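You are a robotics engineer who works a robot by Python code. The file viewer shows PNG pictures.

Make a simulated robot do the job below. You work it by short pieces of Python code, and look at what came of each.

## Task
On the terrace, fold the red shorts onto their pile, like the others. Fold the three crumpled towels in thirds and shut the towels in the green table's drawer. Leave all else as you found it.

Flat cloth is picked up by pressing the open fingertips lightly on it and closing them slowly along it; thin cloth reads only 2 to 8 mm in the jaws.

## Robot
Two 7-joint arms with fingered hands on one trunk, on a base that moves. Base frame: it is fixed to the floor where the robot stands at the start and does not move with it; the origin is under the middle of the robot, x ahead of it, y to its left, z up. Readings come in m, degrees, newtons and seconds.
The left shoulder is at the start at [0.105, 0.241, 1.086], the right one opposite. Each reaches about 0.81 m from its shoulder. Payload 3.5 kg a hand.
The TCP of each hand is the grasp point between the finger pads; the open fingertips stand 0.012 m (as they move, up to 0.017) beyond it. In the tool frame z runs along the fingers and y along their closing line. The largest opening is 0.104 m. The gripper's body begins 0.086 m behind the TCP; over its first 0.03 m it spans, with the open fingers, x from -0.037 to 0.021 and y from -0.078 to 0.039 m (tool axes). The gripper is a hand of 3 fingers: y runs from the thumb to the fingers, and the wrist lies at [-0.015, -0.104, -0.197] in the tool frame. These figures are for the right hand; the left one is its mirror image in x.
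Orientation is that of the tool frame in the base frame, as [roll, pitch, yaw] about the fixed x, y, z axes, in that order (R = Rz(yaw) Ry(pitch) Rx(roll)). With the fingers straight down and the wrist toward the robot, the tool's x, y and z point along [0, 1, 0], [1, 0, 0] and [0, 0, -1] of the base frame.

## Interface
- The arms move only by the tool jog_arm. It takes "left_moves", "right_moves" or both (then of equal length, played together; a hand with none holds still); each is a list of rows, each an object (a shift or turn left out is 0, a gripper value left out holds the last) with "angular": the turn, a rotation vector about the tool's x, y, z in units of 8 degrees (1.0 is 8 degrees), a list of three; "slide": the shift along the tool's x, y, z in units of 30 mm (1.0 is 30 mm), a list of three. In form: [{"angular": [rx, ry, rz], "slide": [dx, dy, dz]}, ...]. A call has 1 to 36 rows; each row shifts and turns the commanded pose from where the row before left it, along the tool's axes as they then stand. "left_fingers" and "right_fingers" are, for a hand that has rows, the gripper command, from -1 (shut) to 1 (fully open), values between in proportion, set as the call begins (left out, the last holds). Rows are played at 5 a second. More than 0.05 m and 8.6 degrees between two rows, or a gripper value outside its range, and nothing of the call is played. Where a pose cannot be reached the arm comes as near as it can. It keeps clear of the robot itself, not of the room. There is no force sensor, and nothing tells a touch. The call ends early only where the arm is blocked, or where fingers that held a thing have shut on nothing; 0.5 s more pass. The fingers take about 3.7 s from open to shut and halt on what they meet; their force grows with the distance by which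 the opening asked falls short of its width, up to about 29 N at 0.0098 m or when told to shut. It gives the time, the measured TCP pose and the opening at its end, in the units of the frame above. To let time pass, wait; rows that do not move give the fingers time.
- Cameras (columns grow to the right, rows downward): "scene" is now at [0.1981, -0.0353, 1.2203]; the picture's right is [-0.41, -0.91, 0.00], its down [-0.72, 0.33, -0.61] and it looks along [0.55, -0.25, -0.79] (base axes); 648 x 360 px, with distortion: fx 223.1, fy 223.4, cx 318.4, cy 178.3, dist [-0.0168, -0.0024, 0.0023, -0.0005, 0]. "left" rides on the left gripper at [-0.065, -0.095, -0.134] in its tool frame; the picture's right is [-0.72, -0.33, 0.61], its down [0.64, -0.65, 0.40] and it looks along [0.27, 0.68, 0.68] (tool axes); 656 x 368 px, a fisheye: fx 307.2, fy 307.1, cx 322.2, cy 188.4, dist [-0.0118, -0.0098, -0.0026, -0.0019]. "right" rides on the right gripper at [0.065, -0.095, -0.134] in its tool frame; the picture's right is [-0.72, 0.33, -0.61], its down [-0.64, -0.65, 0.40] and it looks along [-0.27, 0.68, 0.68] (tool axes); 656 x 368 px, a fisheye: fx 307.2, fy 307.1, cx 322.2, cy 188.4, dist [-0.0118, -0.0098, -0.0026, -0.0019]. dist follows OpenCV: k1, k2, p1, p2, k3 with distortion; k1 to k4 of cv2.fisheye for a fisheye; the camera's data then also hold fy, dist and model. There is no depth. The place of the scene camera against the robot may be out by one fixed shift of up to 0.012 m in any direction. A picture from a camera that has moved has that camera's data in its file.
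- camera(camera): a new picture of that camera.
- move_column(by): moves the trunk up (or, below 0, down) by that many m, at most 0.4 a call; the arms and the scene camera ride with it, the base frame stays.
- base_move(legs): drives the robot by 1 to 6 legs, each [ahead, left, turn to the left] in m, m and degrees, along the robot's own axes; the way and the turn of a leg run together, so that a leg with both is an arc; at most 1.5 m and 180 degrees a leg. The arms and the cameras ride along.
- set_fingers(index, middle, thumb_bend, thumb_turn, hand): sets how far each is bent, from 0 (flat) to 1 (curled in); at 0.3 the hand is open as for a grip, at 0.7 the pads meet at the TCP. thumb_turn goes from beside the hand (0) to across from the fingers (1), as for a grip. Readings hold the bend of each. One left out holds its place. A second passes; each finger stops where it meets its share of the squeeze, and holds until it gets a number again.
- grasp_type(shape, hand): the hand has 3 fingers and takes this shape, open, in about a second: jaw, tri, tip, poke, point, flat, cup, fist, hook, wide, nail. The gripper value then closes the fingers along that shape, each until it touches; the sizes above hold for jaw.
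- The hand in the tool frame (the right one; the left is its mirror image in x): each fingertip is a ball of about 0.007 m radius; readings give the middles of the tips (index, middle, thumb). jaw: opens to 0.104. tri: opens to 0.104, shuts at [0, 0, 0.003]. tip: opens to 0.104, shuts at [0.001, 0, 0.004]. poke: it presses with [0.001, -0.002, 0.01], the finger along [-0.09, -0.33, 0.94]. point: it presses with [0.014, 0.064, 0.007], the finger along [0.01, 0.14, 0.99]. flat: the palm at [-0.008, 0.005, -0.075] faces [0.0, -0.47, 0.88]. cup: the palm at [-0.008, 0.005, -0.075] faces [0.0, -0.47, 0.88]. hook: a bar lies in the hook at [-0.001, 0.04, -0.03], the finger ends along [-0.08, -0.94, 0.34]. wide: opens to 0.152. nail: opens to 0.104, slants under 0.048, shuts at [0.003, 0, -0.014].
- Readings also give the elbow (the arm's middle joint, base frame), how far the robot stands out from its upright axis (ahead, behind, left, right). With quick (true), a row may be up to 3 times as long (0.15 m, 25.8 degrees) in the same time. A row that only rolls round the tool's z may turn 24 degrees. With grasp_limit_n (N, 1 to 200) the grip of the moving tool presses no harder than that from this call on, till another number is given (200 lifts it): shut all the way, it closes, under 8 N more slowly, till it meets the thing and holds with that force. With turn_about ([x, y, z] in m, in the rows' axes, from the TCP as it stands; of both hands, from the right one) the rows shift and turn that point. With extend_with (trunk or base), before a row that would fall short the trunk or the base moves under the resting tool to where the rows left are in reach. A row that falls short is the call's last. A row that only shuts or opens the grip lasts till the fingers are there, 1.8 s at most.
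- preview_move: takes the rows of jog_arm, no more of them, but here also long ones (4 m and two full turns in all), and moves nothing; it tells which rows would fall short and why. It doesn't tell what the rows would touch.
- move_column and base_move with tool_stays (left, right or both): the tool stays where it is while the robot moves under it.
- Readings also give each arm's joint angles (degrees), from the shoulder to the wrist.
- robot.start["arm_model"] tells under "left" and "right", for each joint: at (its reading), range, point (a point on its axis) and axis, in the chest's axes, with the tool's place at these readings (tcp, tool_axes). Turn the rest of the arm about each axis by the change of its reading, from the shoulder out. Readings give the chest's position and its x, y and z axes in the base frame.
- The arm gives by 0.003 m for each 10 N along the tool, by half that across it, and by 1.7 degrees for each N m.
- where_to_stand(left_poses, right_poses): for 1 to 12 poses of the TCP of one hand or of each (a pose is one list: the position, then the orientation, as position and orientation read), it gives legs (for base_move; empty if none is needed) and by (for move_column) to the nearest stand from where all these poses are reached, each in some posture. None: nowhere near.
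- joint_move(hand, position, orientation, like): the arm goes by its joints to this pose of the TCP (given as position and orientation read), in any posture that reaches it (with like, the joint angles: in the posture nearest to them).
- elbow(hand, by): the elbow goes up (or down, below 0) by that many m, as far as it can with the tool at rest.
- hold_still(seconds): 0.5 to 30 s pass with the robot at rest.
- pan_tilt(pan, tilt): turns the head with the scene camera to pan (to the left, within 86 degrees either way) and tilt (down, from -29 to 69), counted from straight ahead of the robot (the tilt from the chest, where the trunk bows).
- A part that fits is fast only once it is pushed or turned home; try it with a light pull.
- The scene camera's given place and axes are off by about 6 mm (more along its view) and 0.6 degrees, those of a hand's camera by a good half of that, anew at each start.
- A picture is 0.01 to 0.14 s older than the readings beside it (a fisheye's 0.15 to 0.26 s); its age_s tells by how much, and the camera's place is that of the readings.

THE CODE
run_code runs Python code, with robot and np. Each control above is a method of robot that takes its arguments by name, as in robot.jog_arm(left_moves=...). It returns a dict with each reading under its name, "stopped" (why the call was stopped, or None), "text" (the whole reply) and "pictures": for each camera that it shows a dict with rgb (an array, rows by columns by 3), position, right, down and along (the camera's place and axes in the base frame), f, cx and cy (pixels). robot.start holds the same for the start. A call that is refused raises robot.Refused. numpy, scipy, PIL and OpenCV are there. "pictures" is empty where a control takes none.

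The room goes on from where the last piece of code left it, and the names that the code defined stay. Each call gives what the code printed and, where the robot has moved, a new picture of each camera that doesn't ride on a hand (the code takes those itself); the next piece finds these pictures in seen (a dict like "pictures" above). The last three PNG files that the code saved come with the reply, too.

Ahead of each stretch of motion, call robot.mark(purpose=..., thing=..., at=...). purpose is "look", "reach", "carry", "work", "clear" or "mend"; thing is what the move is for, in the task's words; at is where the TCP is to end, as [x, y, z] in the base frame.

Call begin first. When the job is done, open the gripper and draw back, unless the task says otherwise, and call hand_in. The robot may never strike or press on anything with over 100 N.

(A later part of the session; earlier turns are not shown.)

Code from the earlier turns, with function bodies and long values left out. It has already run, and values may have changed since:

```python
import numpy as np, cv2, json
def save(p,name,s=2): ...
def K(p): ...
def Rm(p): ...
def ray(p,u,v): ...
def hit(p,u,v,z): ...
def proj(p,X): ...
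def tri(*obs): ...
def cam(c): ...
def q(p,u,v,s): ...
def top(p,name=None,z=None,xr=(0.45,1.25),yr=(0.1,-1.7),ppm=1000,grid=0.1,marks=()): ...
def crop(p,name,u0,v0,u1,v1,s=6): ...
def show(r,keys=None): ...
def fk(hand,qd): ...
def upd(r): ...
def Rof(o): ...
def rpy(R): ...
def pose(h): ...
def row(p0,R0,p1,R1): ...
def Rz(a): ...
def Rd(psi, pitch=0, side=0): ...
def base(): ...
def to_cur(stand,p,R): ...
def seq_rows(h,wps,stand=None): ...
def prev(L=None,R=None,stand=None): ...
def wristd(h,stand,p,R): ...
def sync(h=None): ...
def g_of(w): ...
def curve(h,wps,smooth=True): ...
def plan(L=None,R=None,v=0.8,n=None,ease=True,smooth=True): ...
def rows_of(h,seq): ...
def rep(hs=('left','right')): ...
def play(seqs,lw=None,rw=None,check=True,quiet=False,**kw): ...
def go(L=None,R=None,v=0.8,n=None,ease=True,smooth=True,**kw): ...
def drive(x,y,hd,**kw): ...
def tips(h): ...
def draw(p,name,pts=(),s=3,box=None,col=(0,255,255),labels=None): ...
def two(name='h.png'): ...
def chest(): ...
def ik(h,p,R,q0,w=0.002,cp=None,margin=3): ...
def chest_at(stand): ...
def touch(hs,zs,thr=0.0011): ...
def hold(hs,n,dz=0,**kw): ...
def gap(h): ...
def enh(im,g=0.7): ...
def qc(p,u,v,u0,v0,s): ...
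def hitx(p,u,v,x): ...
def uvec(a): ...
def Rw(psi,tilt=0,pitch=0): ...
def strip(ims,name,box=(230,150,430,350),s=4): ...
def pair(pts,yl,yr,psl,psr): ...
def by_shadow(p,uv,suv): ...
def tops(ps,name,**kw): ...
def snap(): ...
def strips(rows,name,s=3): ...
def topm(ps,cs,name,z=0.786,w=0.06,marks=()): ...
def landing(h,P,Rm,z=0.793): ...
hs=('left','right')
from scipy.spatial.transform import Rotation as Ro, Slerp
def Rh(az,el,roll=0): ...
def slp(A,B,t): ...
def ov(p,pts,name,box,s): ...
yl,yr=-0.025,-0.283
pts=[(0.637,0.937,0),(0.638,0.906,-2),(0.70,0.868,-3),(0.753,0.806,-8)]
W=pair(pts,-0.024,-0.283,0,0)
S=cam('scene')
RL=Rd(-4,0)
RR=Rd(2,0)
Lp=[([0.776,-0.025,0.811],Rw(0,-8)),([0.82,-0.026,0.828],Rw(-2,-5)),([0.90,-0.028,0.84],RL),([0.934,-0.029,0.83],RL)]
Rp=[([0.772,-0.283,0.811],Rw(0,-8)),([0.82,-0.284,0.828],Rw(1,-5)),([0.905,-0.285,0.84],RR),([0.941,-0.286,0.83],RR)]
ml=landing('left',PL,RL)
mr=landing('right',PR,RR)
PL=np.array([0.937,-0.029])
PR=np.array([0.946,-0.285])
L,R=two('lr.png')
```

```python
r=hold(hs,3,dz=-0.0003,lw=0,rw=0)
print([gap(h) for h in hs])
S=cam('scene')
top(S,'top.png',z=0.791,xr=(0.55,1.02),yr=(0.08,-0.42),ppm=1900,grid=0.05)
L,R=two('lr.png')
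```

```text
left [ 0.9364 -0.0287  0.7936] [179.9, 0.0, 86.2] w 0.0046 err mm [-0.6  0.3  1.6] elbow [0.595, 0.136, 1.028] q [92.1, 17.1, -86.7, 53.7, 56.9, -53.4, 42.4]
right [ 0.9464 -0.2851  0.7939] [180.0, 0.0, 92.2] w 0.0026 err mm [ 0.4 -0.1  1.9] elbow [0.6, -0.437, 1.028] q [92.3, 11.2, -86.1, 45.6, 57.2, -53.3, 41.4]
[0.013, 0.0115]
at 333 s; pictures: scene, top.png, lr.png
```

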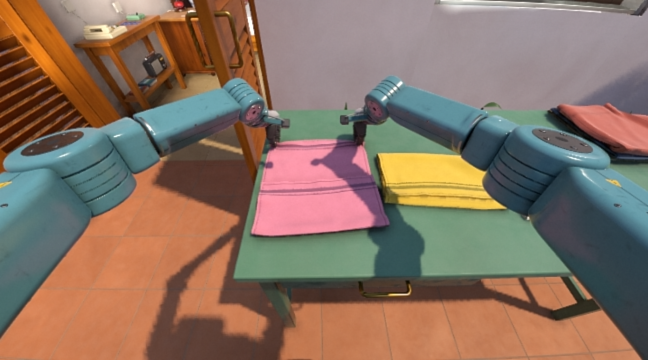

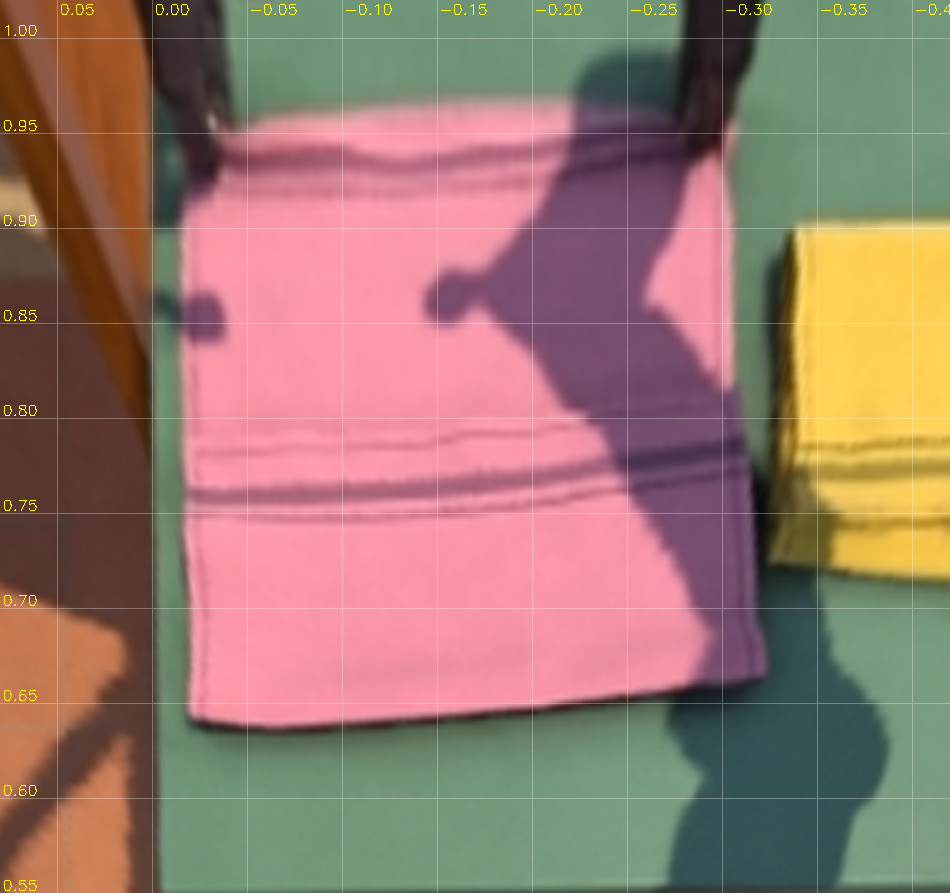

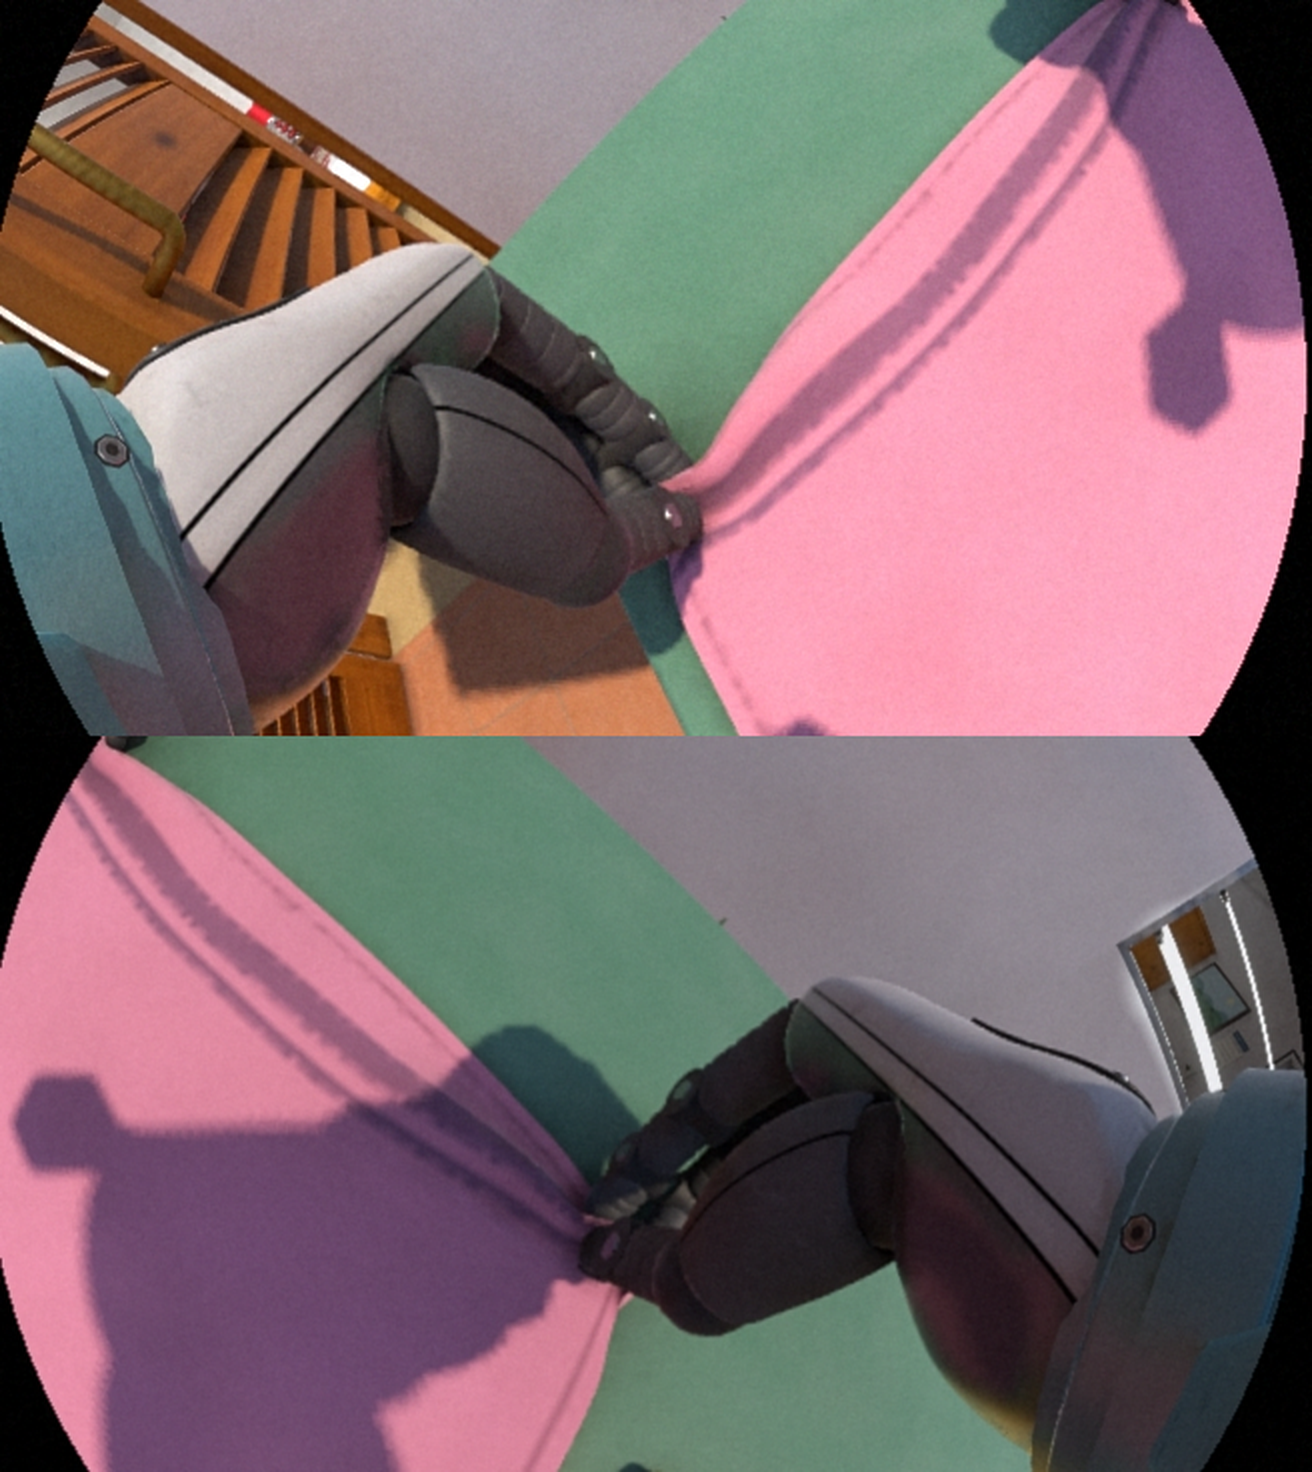

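```python
robot.mark(purpose='work',thing='pink towel',at=[0.677,-0.037,0.814])
base_pts=[(0.935,0.83,6),(0.85,0.883,20),(0.775,0.862,29),(0.737,0.829,25),(0.719,0.814,21)]
dl=[-0.032,-0.037,-0.04,-0.042,-0.042]; dr=[-0.02,-0.013,-0.008,-0.007,-0.007]
yls=[-0.030,-0.033,-0.036,-0.037,-0.037]; yrs=[-0.286,-0.289,-0.292,-0.293,-0.293]
dzr=[-0.002,-0.01,-0.006,0,0]
Lp=[([x+a,y,z],Rw(-3,t)) for (x,z,t),a,y in zip(base_pts,dl,yls)]
Rp=[([x+a,y,z+e],Rw(6,t)) for (x,z,t),a,y,e in zip(base_pts,dr,yrs,dzr)]
r=go(L=Lp,R=Rp,v=0.5)
print([gap(h) for h in hs])
S=cam('scene'); save(S,'s.png',2)
L,R=two('lr.png')
tops([L,R],'tt.png',z=0.797,xr=(0.55,0.95),yr=(0.05,-0.40),ppm=1700,grid=0.05)
```

```text
left [ 0.6762 -0.0377  0.815 ] [158.7, -1.1, 87.4] w 0.0004 err mm [-0.8 -0.7  1. ] elbow [0.524, 0.26, 0.989] q [81.3, 43.2, -99.1, 139.5, 2.8, -94.0, 94.7]
right [ 0.7126 -0.2931  0.8146] [158.9, 2.0, 95.6] w 0.0 err mm [ 0.6 -0.1  0.6] elbow [0.524, -0.596, 0.998] q [83.2, 44.2, -96.9, 133.0, 6.1, -84.2, 90.1]
[0.0135, 0.0106]
at 336 s; pictures: scene, s.png, lr.png, tt.png
```

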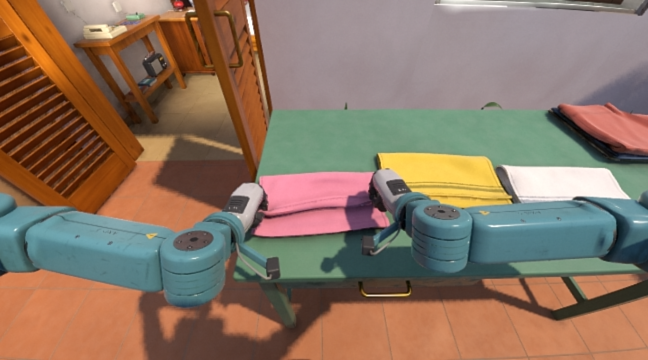

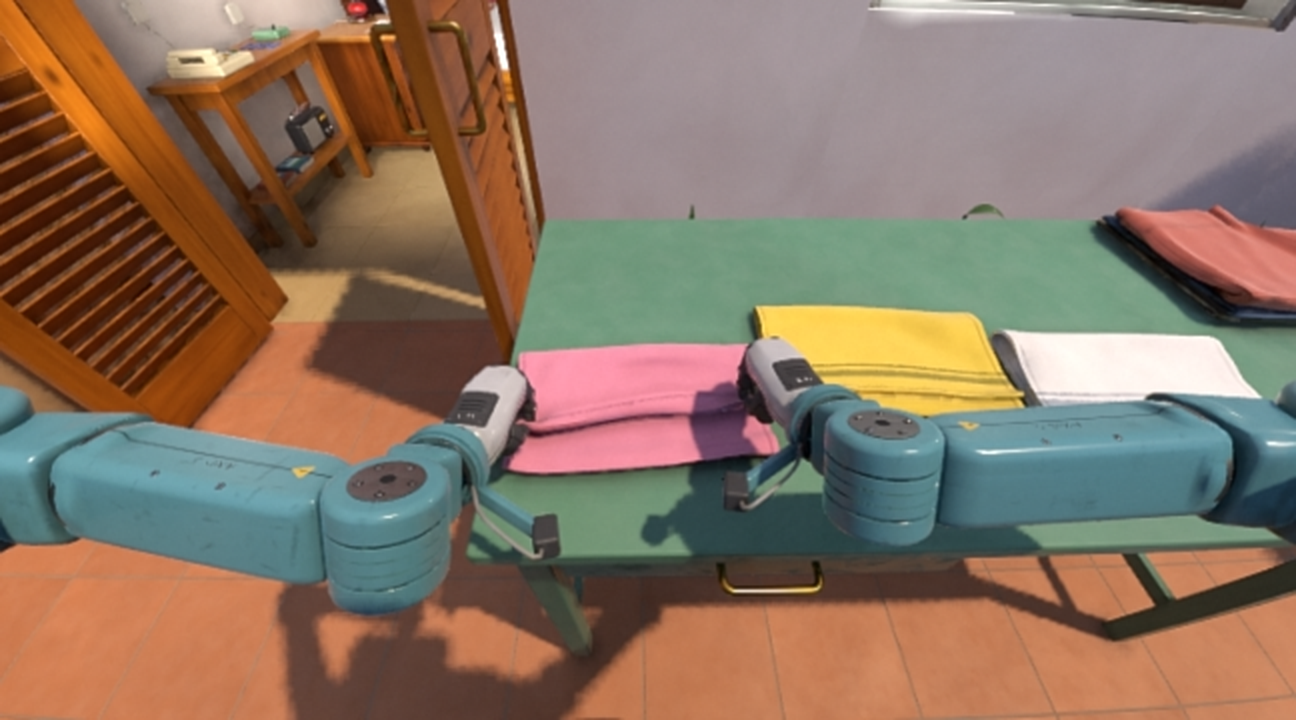

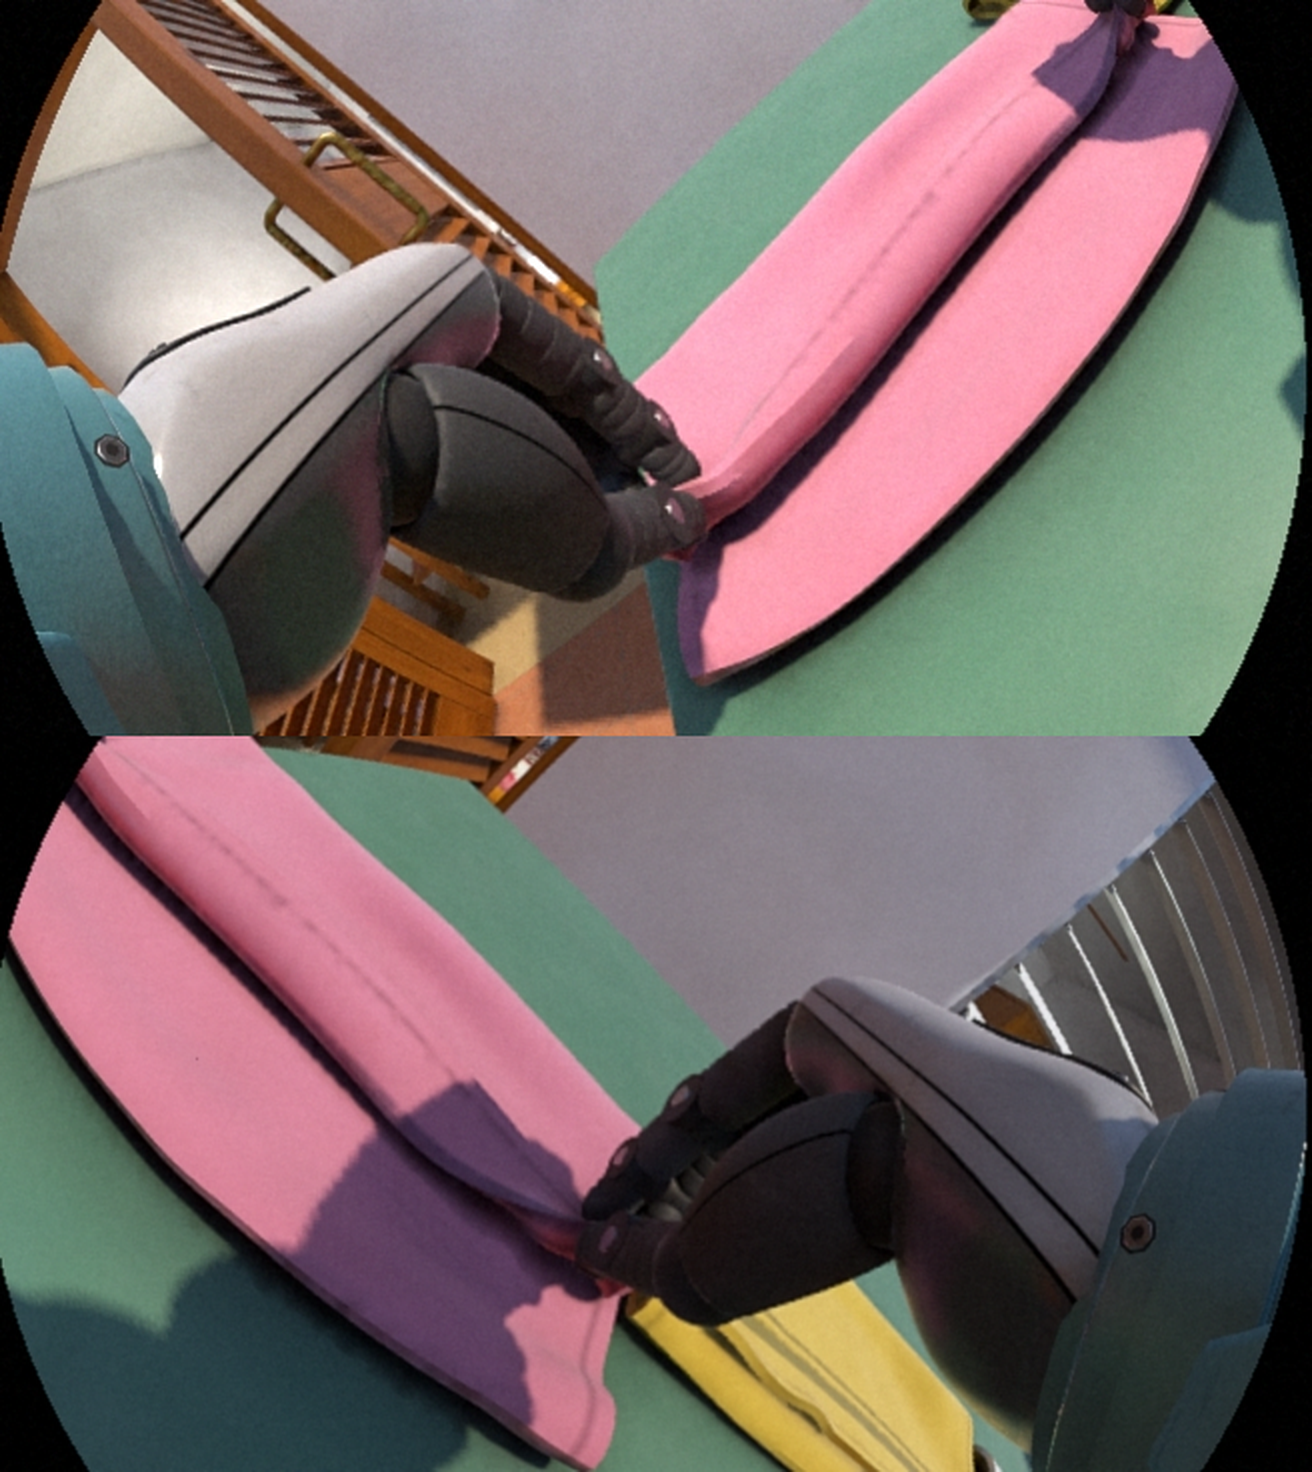

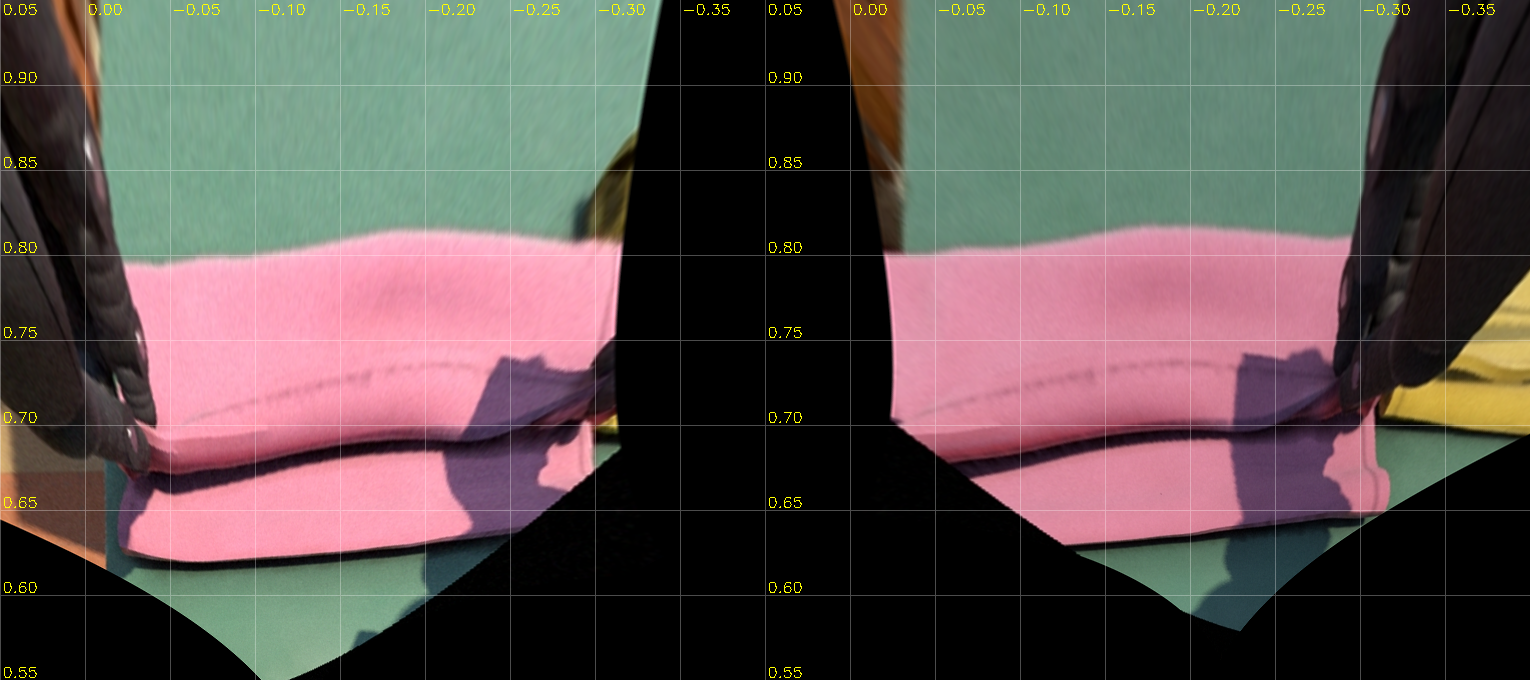

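```python
robot.mark(purpose='clear',thing='pink towel',at=[0.628,-0.037,0.815])
r=hold(hs,5,lw=0.034,rw=0.034,quiet=True)
Lp=[([0.657,-0.037,0.816],Rw(-3,8)),([0.629,-0.037,0.815],Rw(-3,-4))]
Rp=[([0.692,-0.293,0.816],Rw(6,8)),([0.66,-0.293,0.815],Rw(6,-4))]
r=go(L=Lp,R=Rp,v=0.3)
S=cam('scene'); save(S,'s.png',2)
L,R=two('lr.png')
```

```text
left [ 0.6285 -0.0379  0.8149] [-175.8, 0.2, 87.1] w 0.0345 err mm [-0.5 -0.9 -0.1] elbow [0.532, 0.262, 1.015] q [86.4, 43.7, -88.2, 138.4, 41.1, -92.7, 89.8]
right [ 0.6609 -0.2933  0.8146] [-176.0, -0.7, 95.9] w 0.0356 err mm [ 0.9 -0.3 -0.4] elbow [0.532, -0.597, 1.026] q [89.2, 44.4, -89.2, 131.9, 43.2, -84.7, 83.3]
at 341 s; pictures: scene, s.png, lr.png
```

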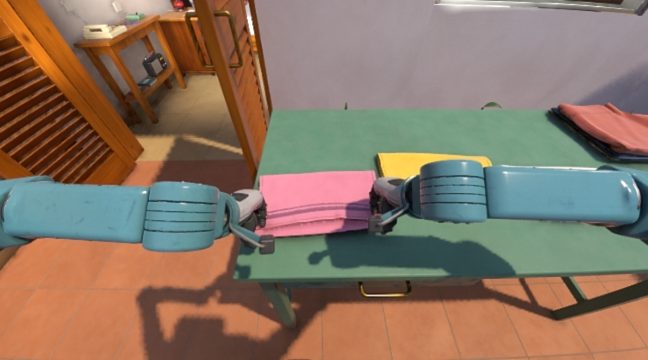

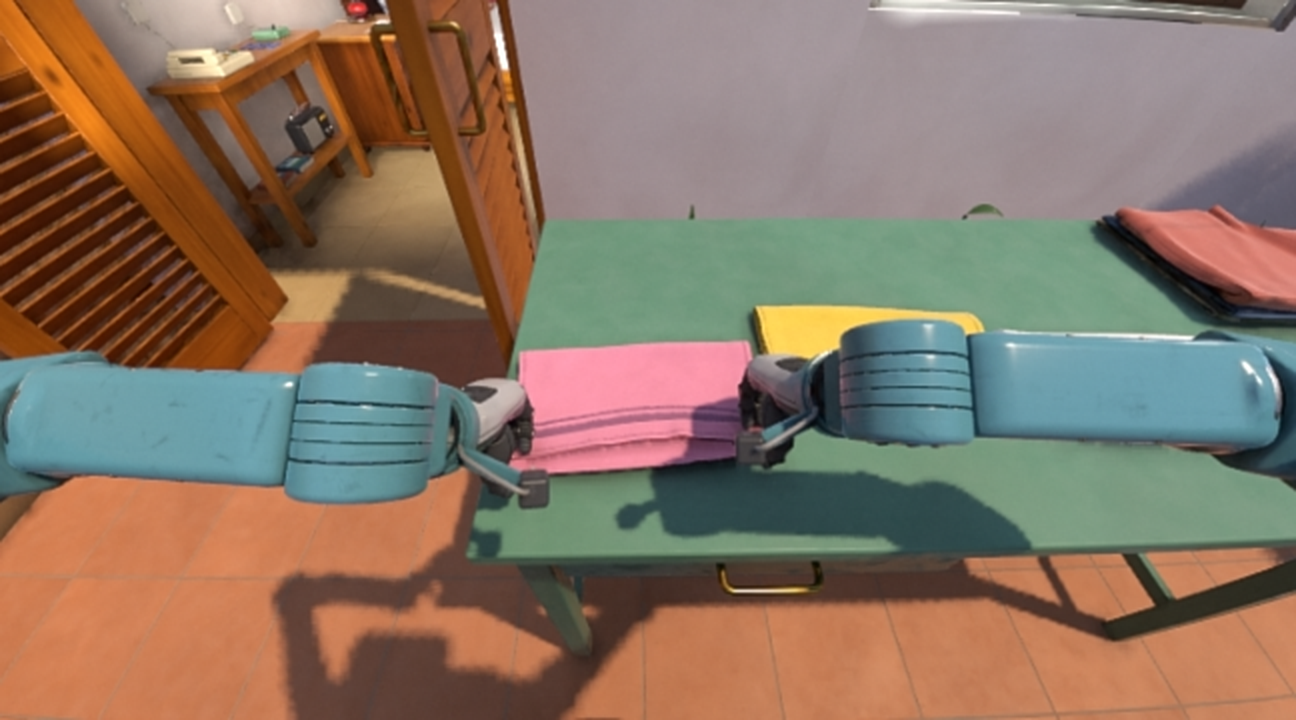

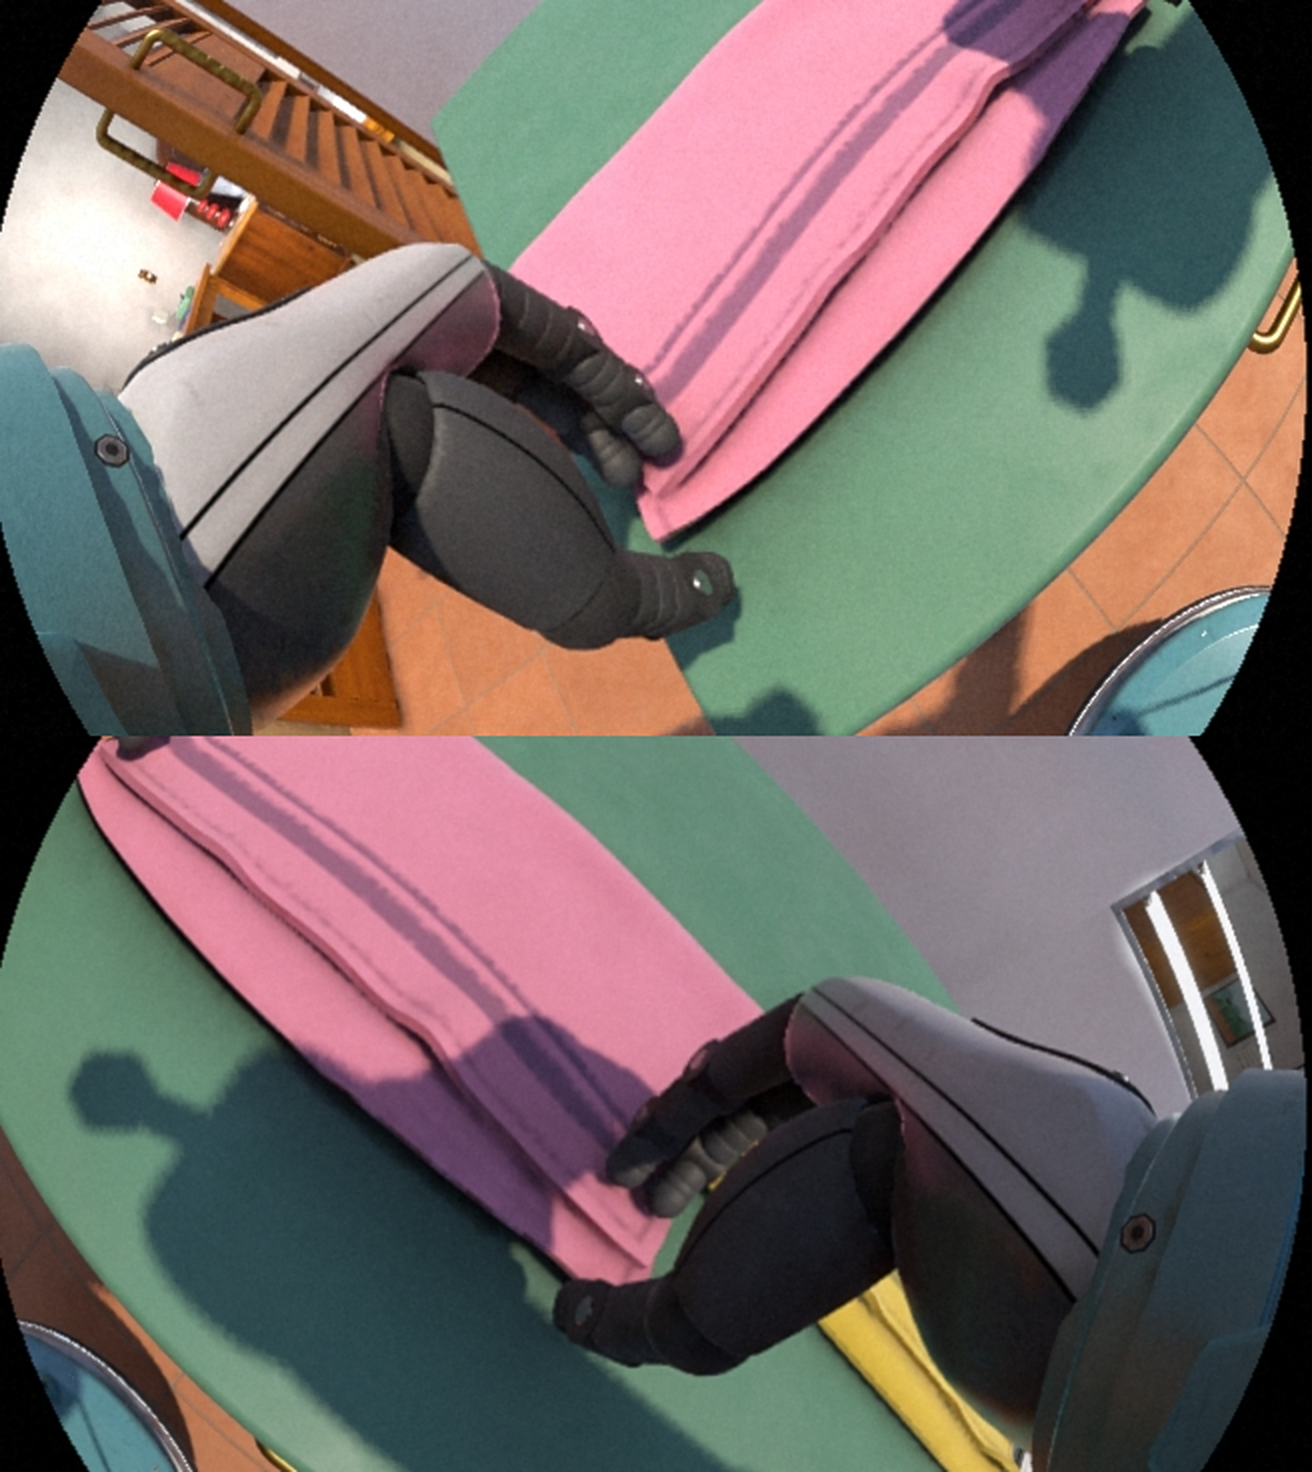

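```python
robot.mark(purpose='clear',thing='pink towel',at=[0.66,-0.038,0.88])
r=go(L=[([0.63,-0.038,0.84],Rw(-3,-3)),([0.66,-0.038,0.88],Rw(-3,2))],R=[([0.66,-0.293,0.84],Rw(6,-3)),([0.665,-0.29,0.87],Rw(6,5))],v=0.6)
Lk,Rk=cam('left'),cam('right'); Sk=cam('scene')
tops([Lk,Rk],'tt.png',z=0.798,xr=(0.55,0.95),yr=(0.05,-0.40),ppm=1700,grid=0.05)
robot.mark(purpose='reach',thing='drawer',at=[0.547,-0.315,0.686])
r=drive(0.02,-0.19,0)
rep()
S=cam('scene'); save(S,'s.png',2)
L,R=two('lr.png')
```

```text
left [ 0.66   -0.0382  0.8799] [178.0, 0.0, 87.2] w 0.0345 err mm [ 0.  -0.2 -0.1] elbow [0.54, 0.26, 1.044] q [92.8, 43.2, -81.6, 138.0, 46.1, -95.8, 86.9]
right [ 0.6657 -0.29    0.8701] [175.0, 0.5, 95.9] w 0.0356 err mm [0.7 0.  0.1] elbow [0.538, -0.596, 1.048] q [94.4, 44.0, -87.0, 138.5, 40.8, -91.1, 86.5]
base [ 0.0213 -0.1906  0.2   ] None
left [ 0.4806 -0.0592  0.8805] [177.9, 0.0, 87.6] w 0.0345 err mm [0. 0. 0.] elbow [0.36, 0.239, 1.044] q [92.9, 43.1, -81.6, 138.1, 46.1, -95.9, 87.0]
right [ 0.4885 -0.3103  0.8703] [175.0, 0.5, 96.3] w 0.0356 err mm [0. 0. 0.] elbow [0.363, -0.617, 1.048] q [94.3, 44.1, -87.0, 138.4, 40.9, -91.1, 86.5]
at 344 s; pictures: scene, tt.png, s.png, lr.png
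```

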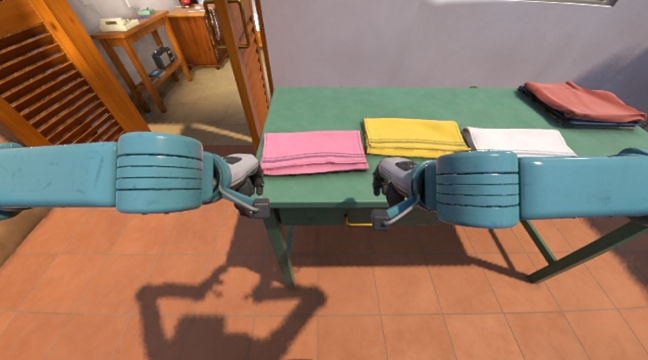

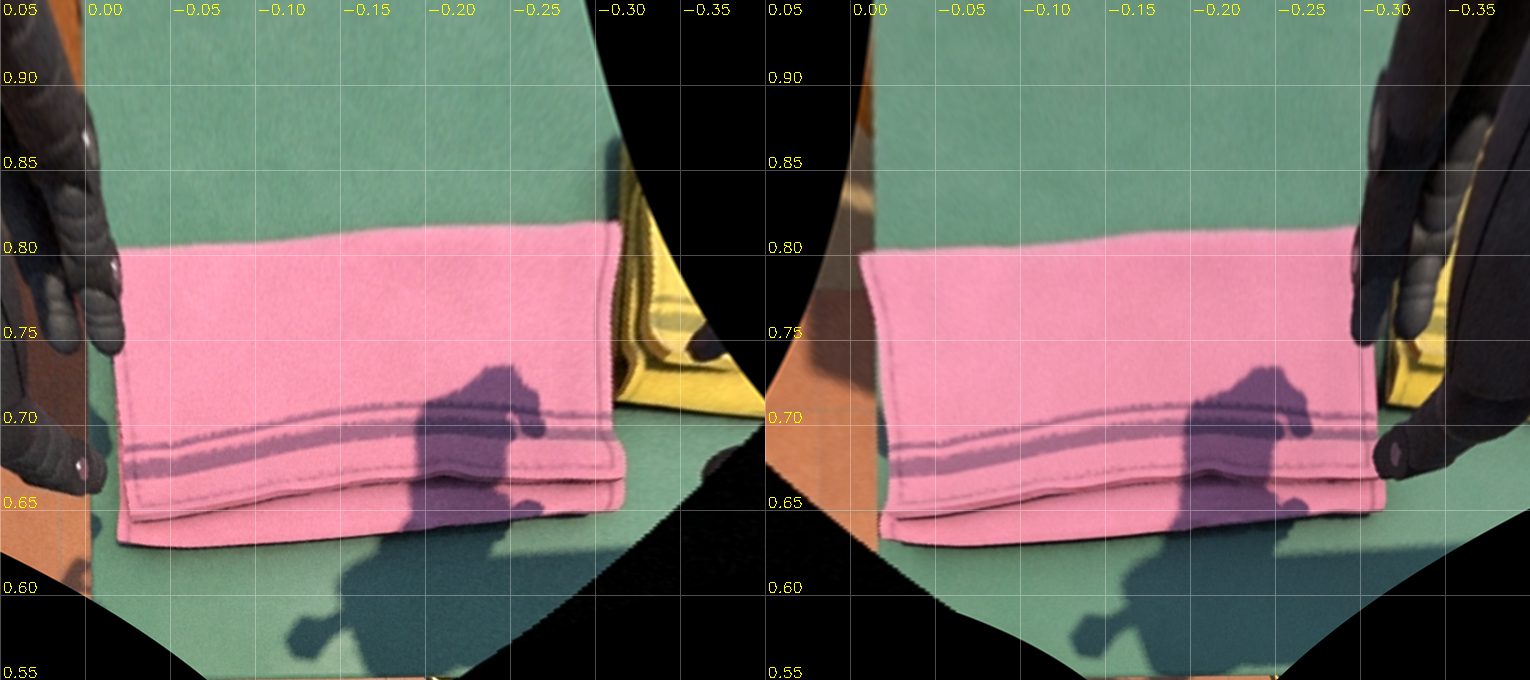

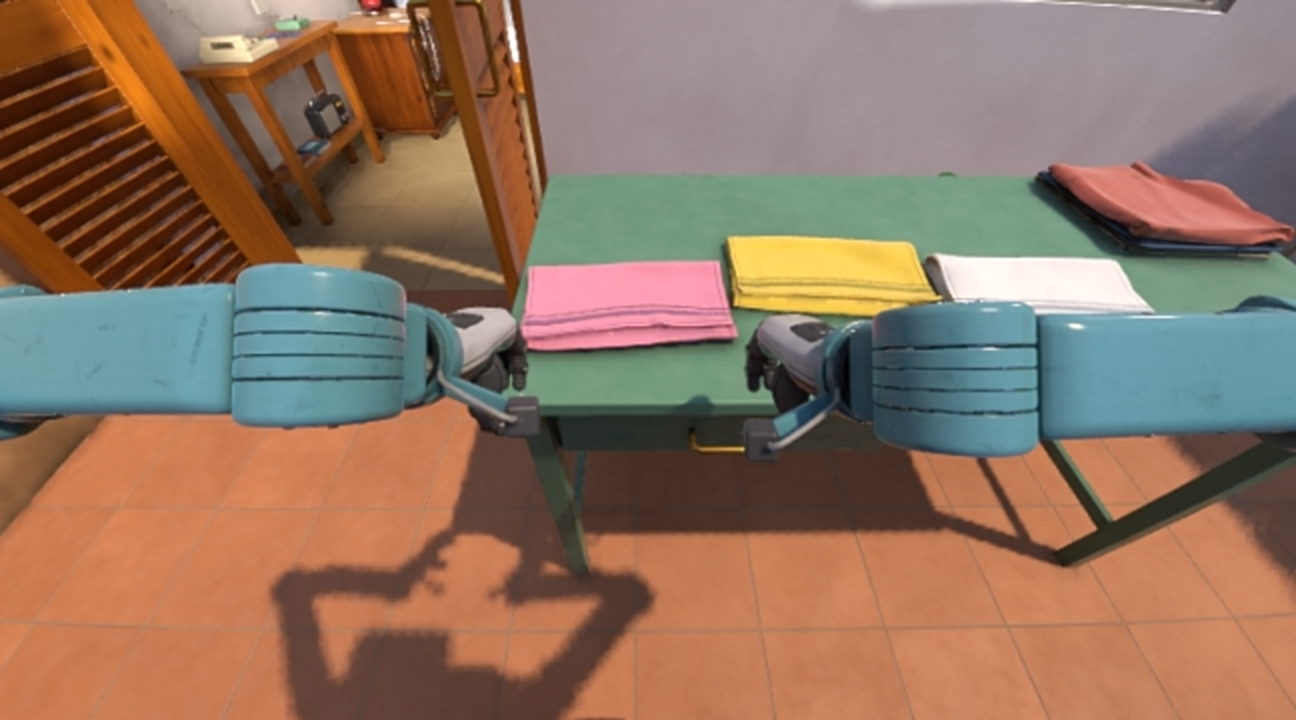

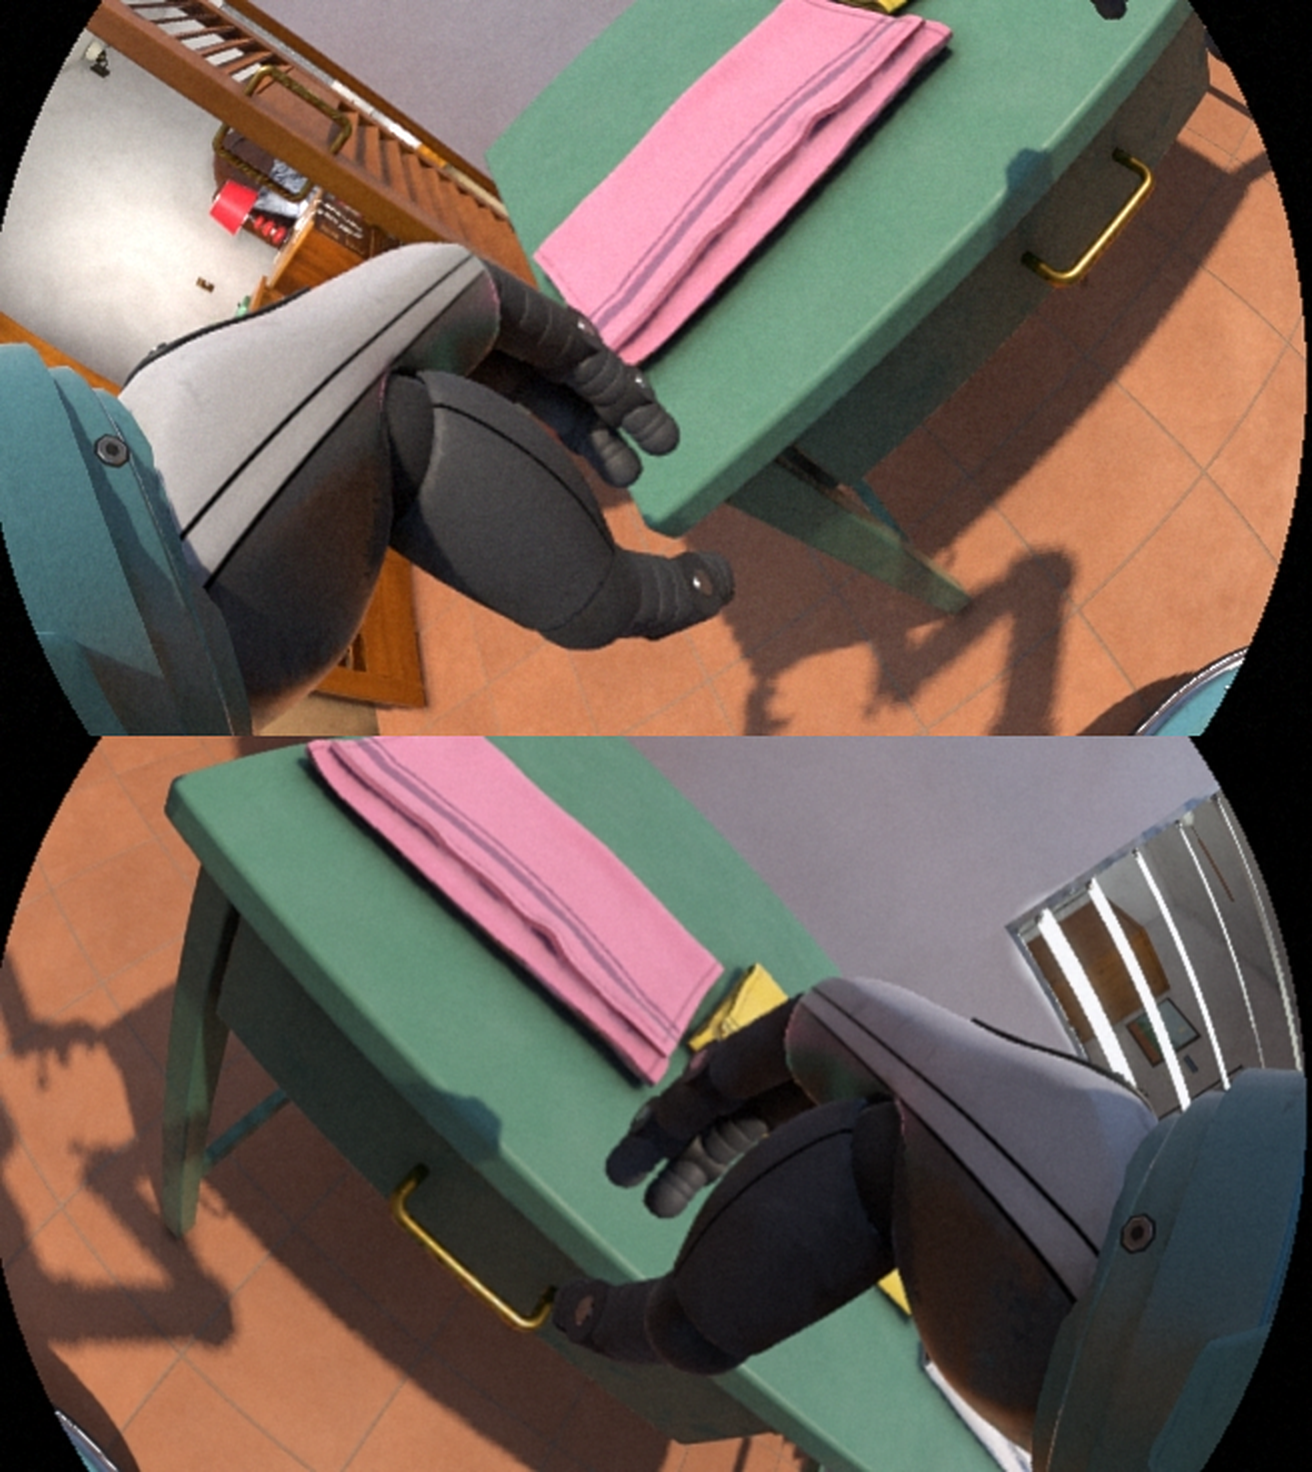

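```python
crop(L,'a.png',490,55,600,160,10); crop(R,'b.png',180,200,300,310,10)
print('left bend',tri(q(L,1066,277,2),q(R,401,1207-736,2)))
print('right bend',tri(q(L,1146,178,2),q(R,530,1323-736,2)))
print('left post',tri(q(L,1029,259,2),q(R,420,1172-736,2)))
print('right post',tri(q(L,1119,154,2),q(R,556,1293-736,2)))
print('front lower left',tri(q(L,846,484,2),q(R,216,1016-736,2)))
print('front lower right',tri(q(L,1210,85,2),q(R,680,1443-736,2)))
print('top lower left corner',tri(q(L,672,537,2),q(R,165,815-736,2)))
```

```text
left bend (array([ 0.5445, -0.2623,  0.6883]), [0.0005, 0.0005])
right bend (array([ 0.5484, -0.3639,  0.6838]), [0.0, 0.0])
left post (array([ 0.5714, -0.2567,  0.688 ]), [0.0004, 0.0004])
right post (array([ 0.5736, -0.3663,  0.6888]), [0.0003, 0.0003])
front lower left (array([ 0.5801, -0.0695,  0.6163]), [0.0032, 0.0032])
front lower right (array([ 0.5703, -0.5317,  0.643 ]), [0.001, 0.001])
top lower left corner (array([0.556 , 0.0085, 0.7483]), [0.0007, 0.0007])
at 344 s; pictures: a.png, b.png
```

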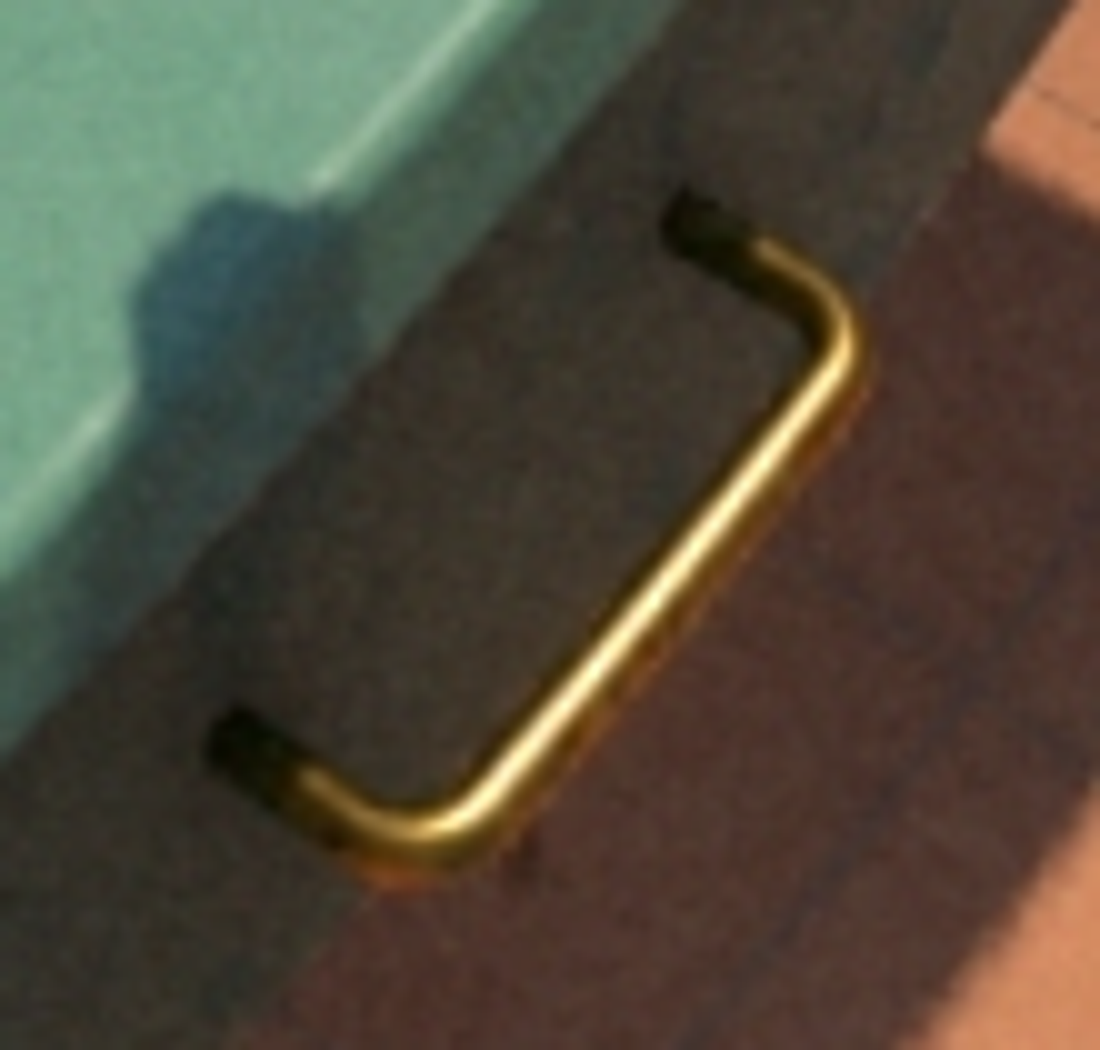

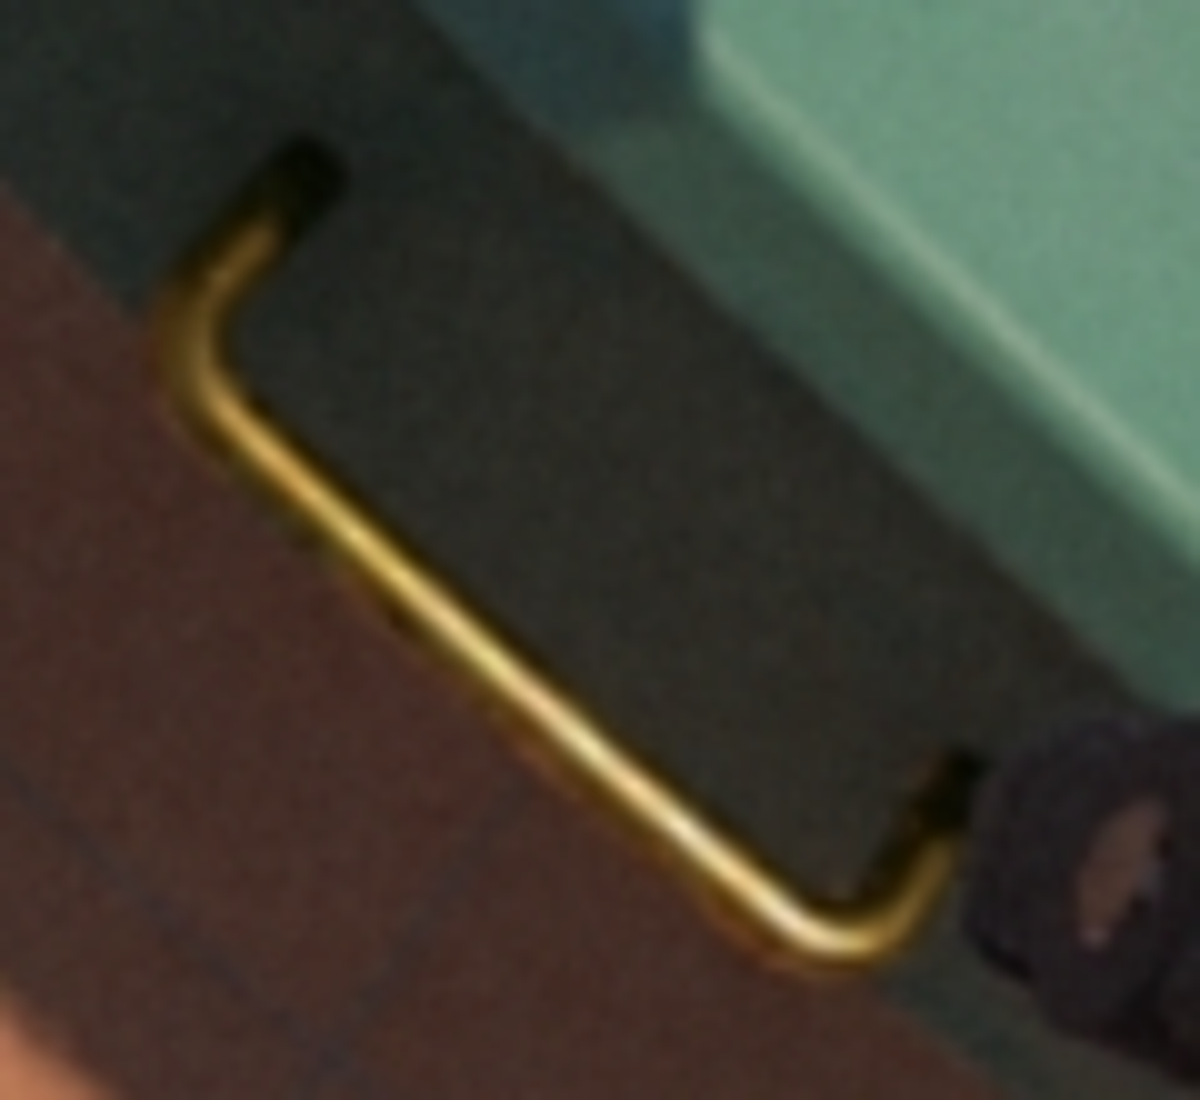

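```python
def Rs_(tilt,side): return Rw(0,tilt)@Ro.from_euler('y',side,degrees=True).as_matrix()
print(np.round(Rs_(62,20),2))
for tilt,side in [(62,0),(62,15),(62,25),(55,25),(70,25),(62,-15)]:
    Rg=Rs_(tilt,side); G=np.array([0.545,-0.312,0.6855])
    Rp=[([0.48,-0.325,0.79],slp(pose('right')[1],Rg,0.5)),(G-0.055*Rg[:,2],Rg),(G,Rg)]+[(G+[-d,-0.013*d,0],Rg) for d in (0.1,0.18,0.22,0.26,0.30,0.34)]
    print(tilt,side,prev(None,Rp)[:200])
```

```text
[[-0.3   0.47  0.83]
 [ 0.94  0.    0.34]
 [ 0.16  0.88 -0.44]]
62 0 right hand would fall short: row 7, 8, 9 (row 7: the arm would meet the robot's body; short by 0.015 m and 0.0 degrees; no clear posture reaches the last pose from here; it does with the base 0.071 m 
62 15 right hand would fall short: row 8, 9 (row 8: the arm would meet the robot's body; short by 0.02 m and 0.0 degrees; the last pose is in reach with the trunk moved by -0.05 m; with extend_with the robo
62 25 right hand would fall short: row 1 (row 1: joint 4 at its end (1 is at the shoulder); short by 0.048 m and 18.0 degrees; another posture of the arm reaches the last pose; with extend_with the robot lo
55 25 every row is in reach
70 25 right hand would fall short: row 1 (row 1: joint 4 at its end (1 is at the shoulder); short by 0.054 m and 22.0 degrees; another posture of the arm reaches the last pose; with extend_with the robot lo
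62 -15 right hand would fall short: row 6, 7, 8, 9 (row 6: the arm would meet the robot's body; short by 0.009 m and 0.0 degrees; no clear posture reaches the last pose from here; it does with the base 0.0 m
at 344 s; pictures: scene
```

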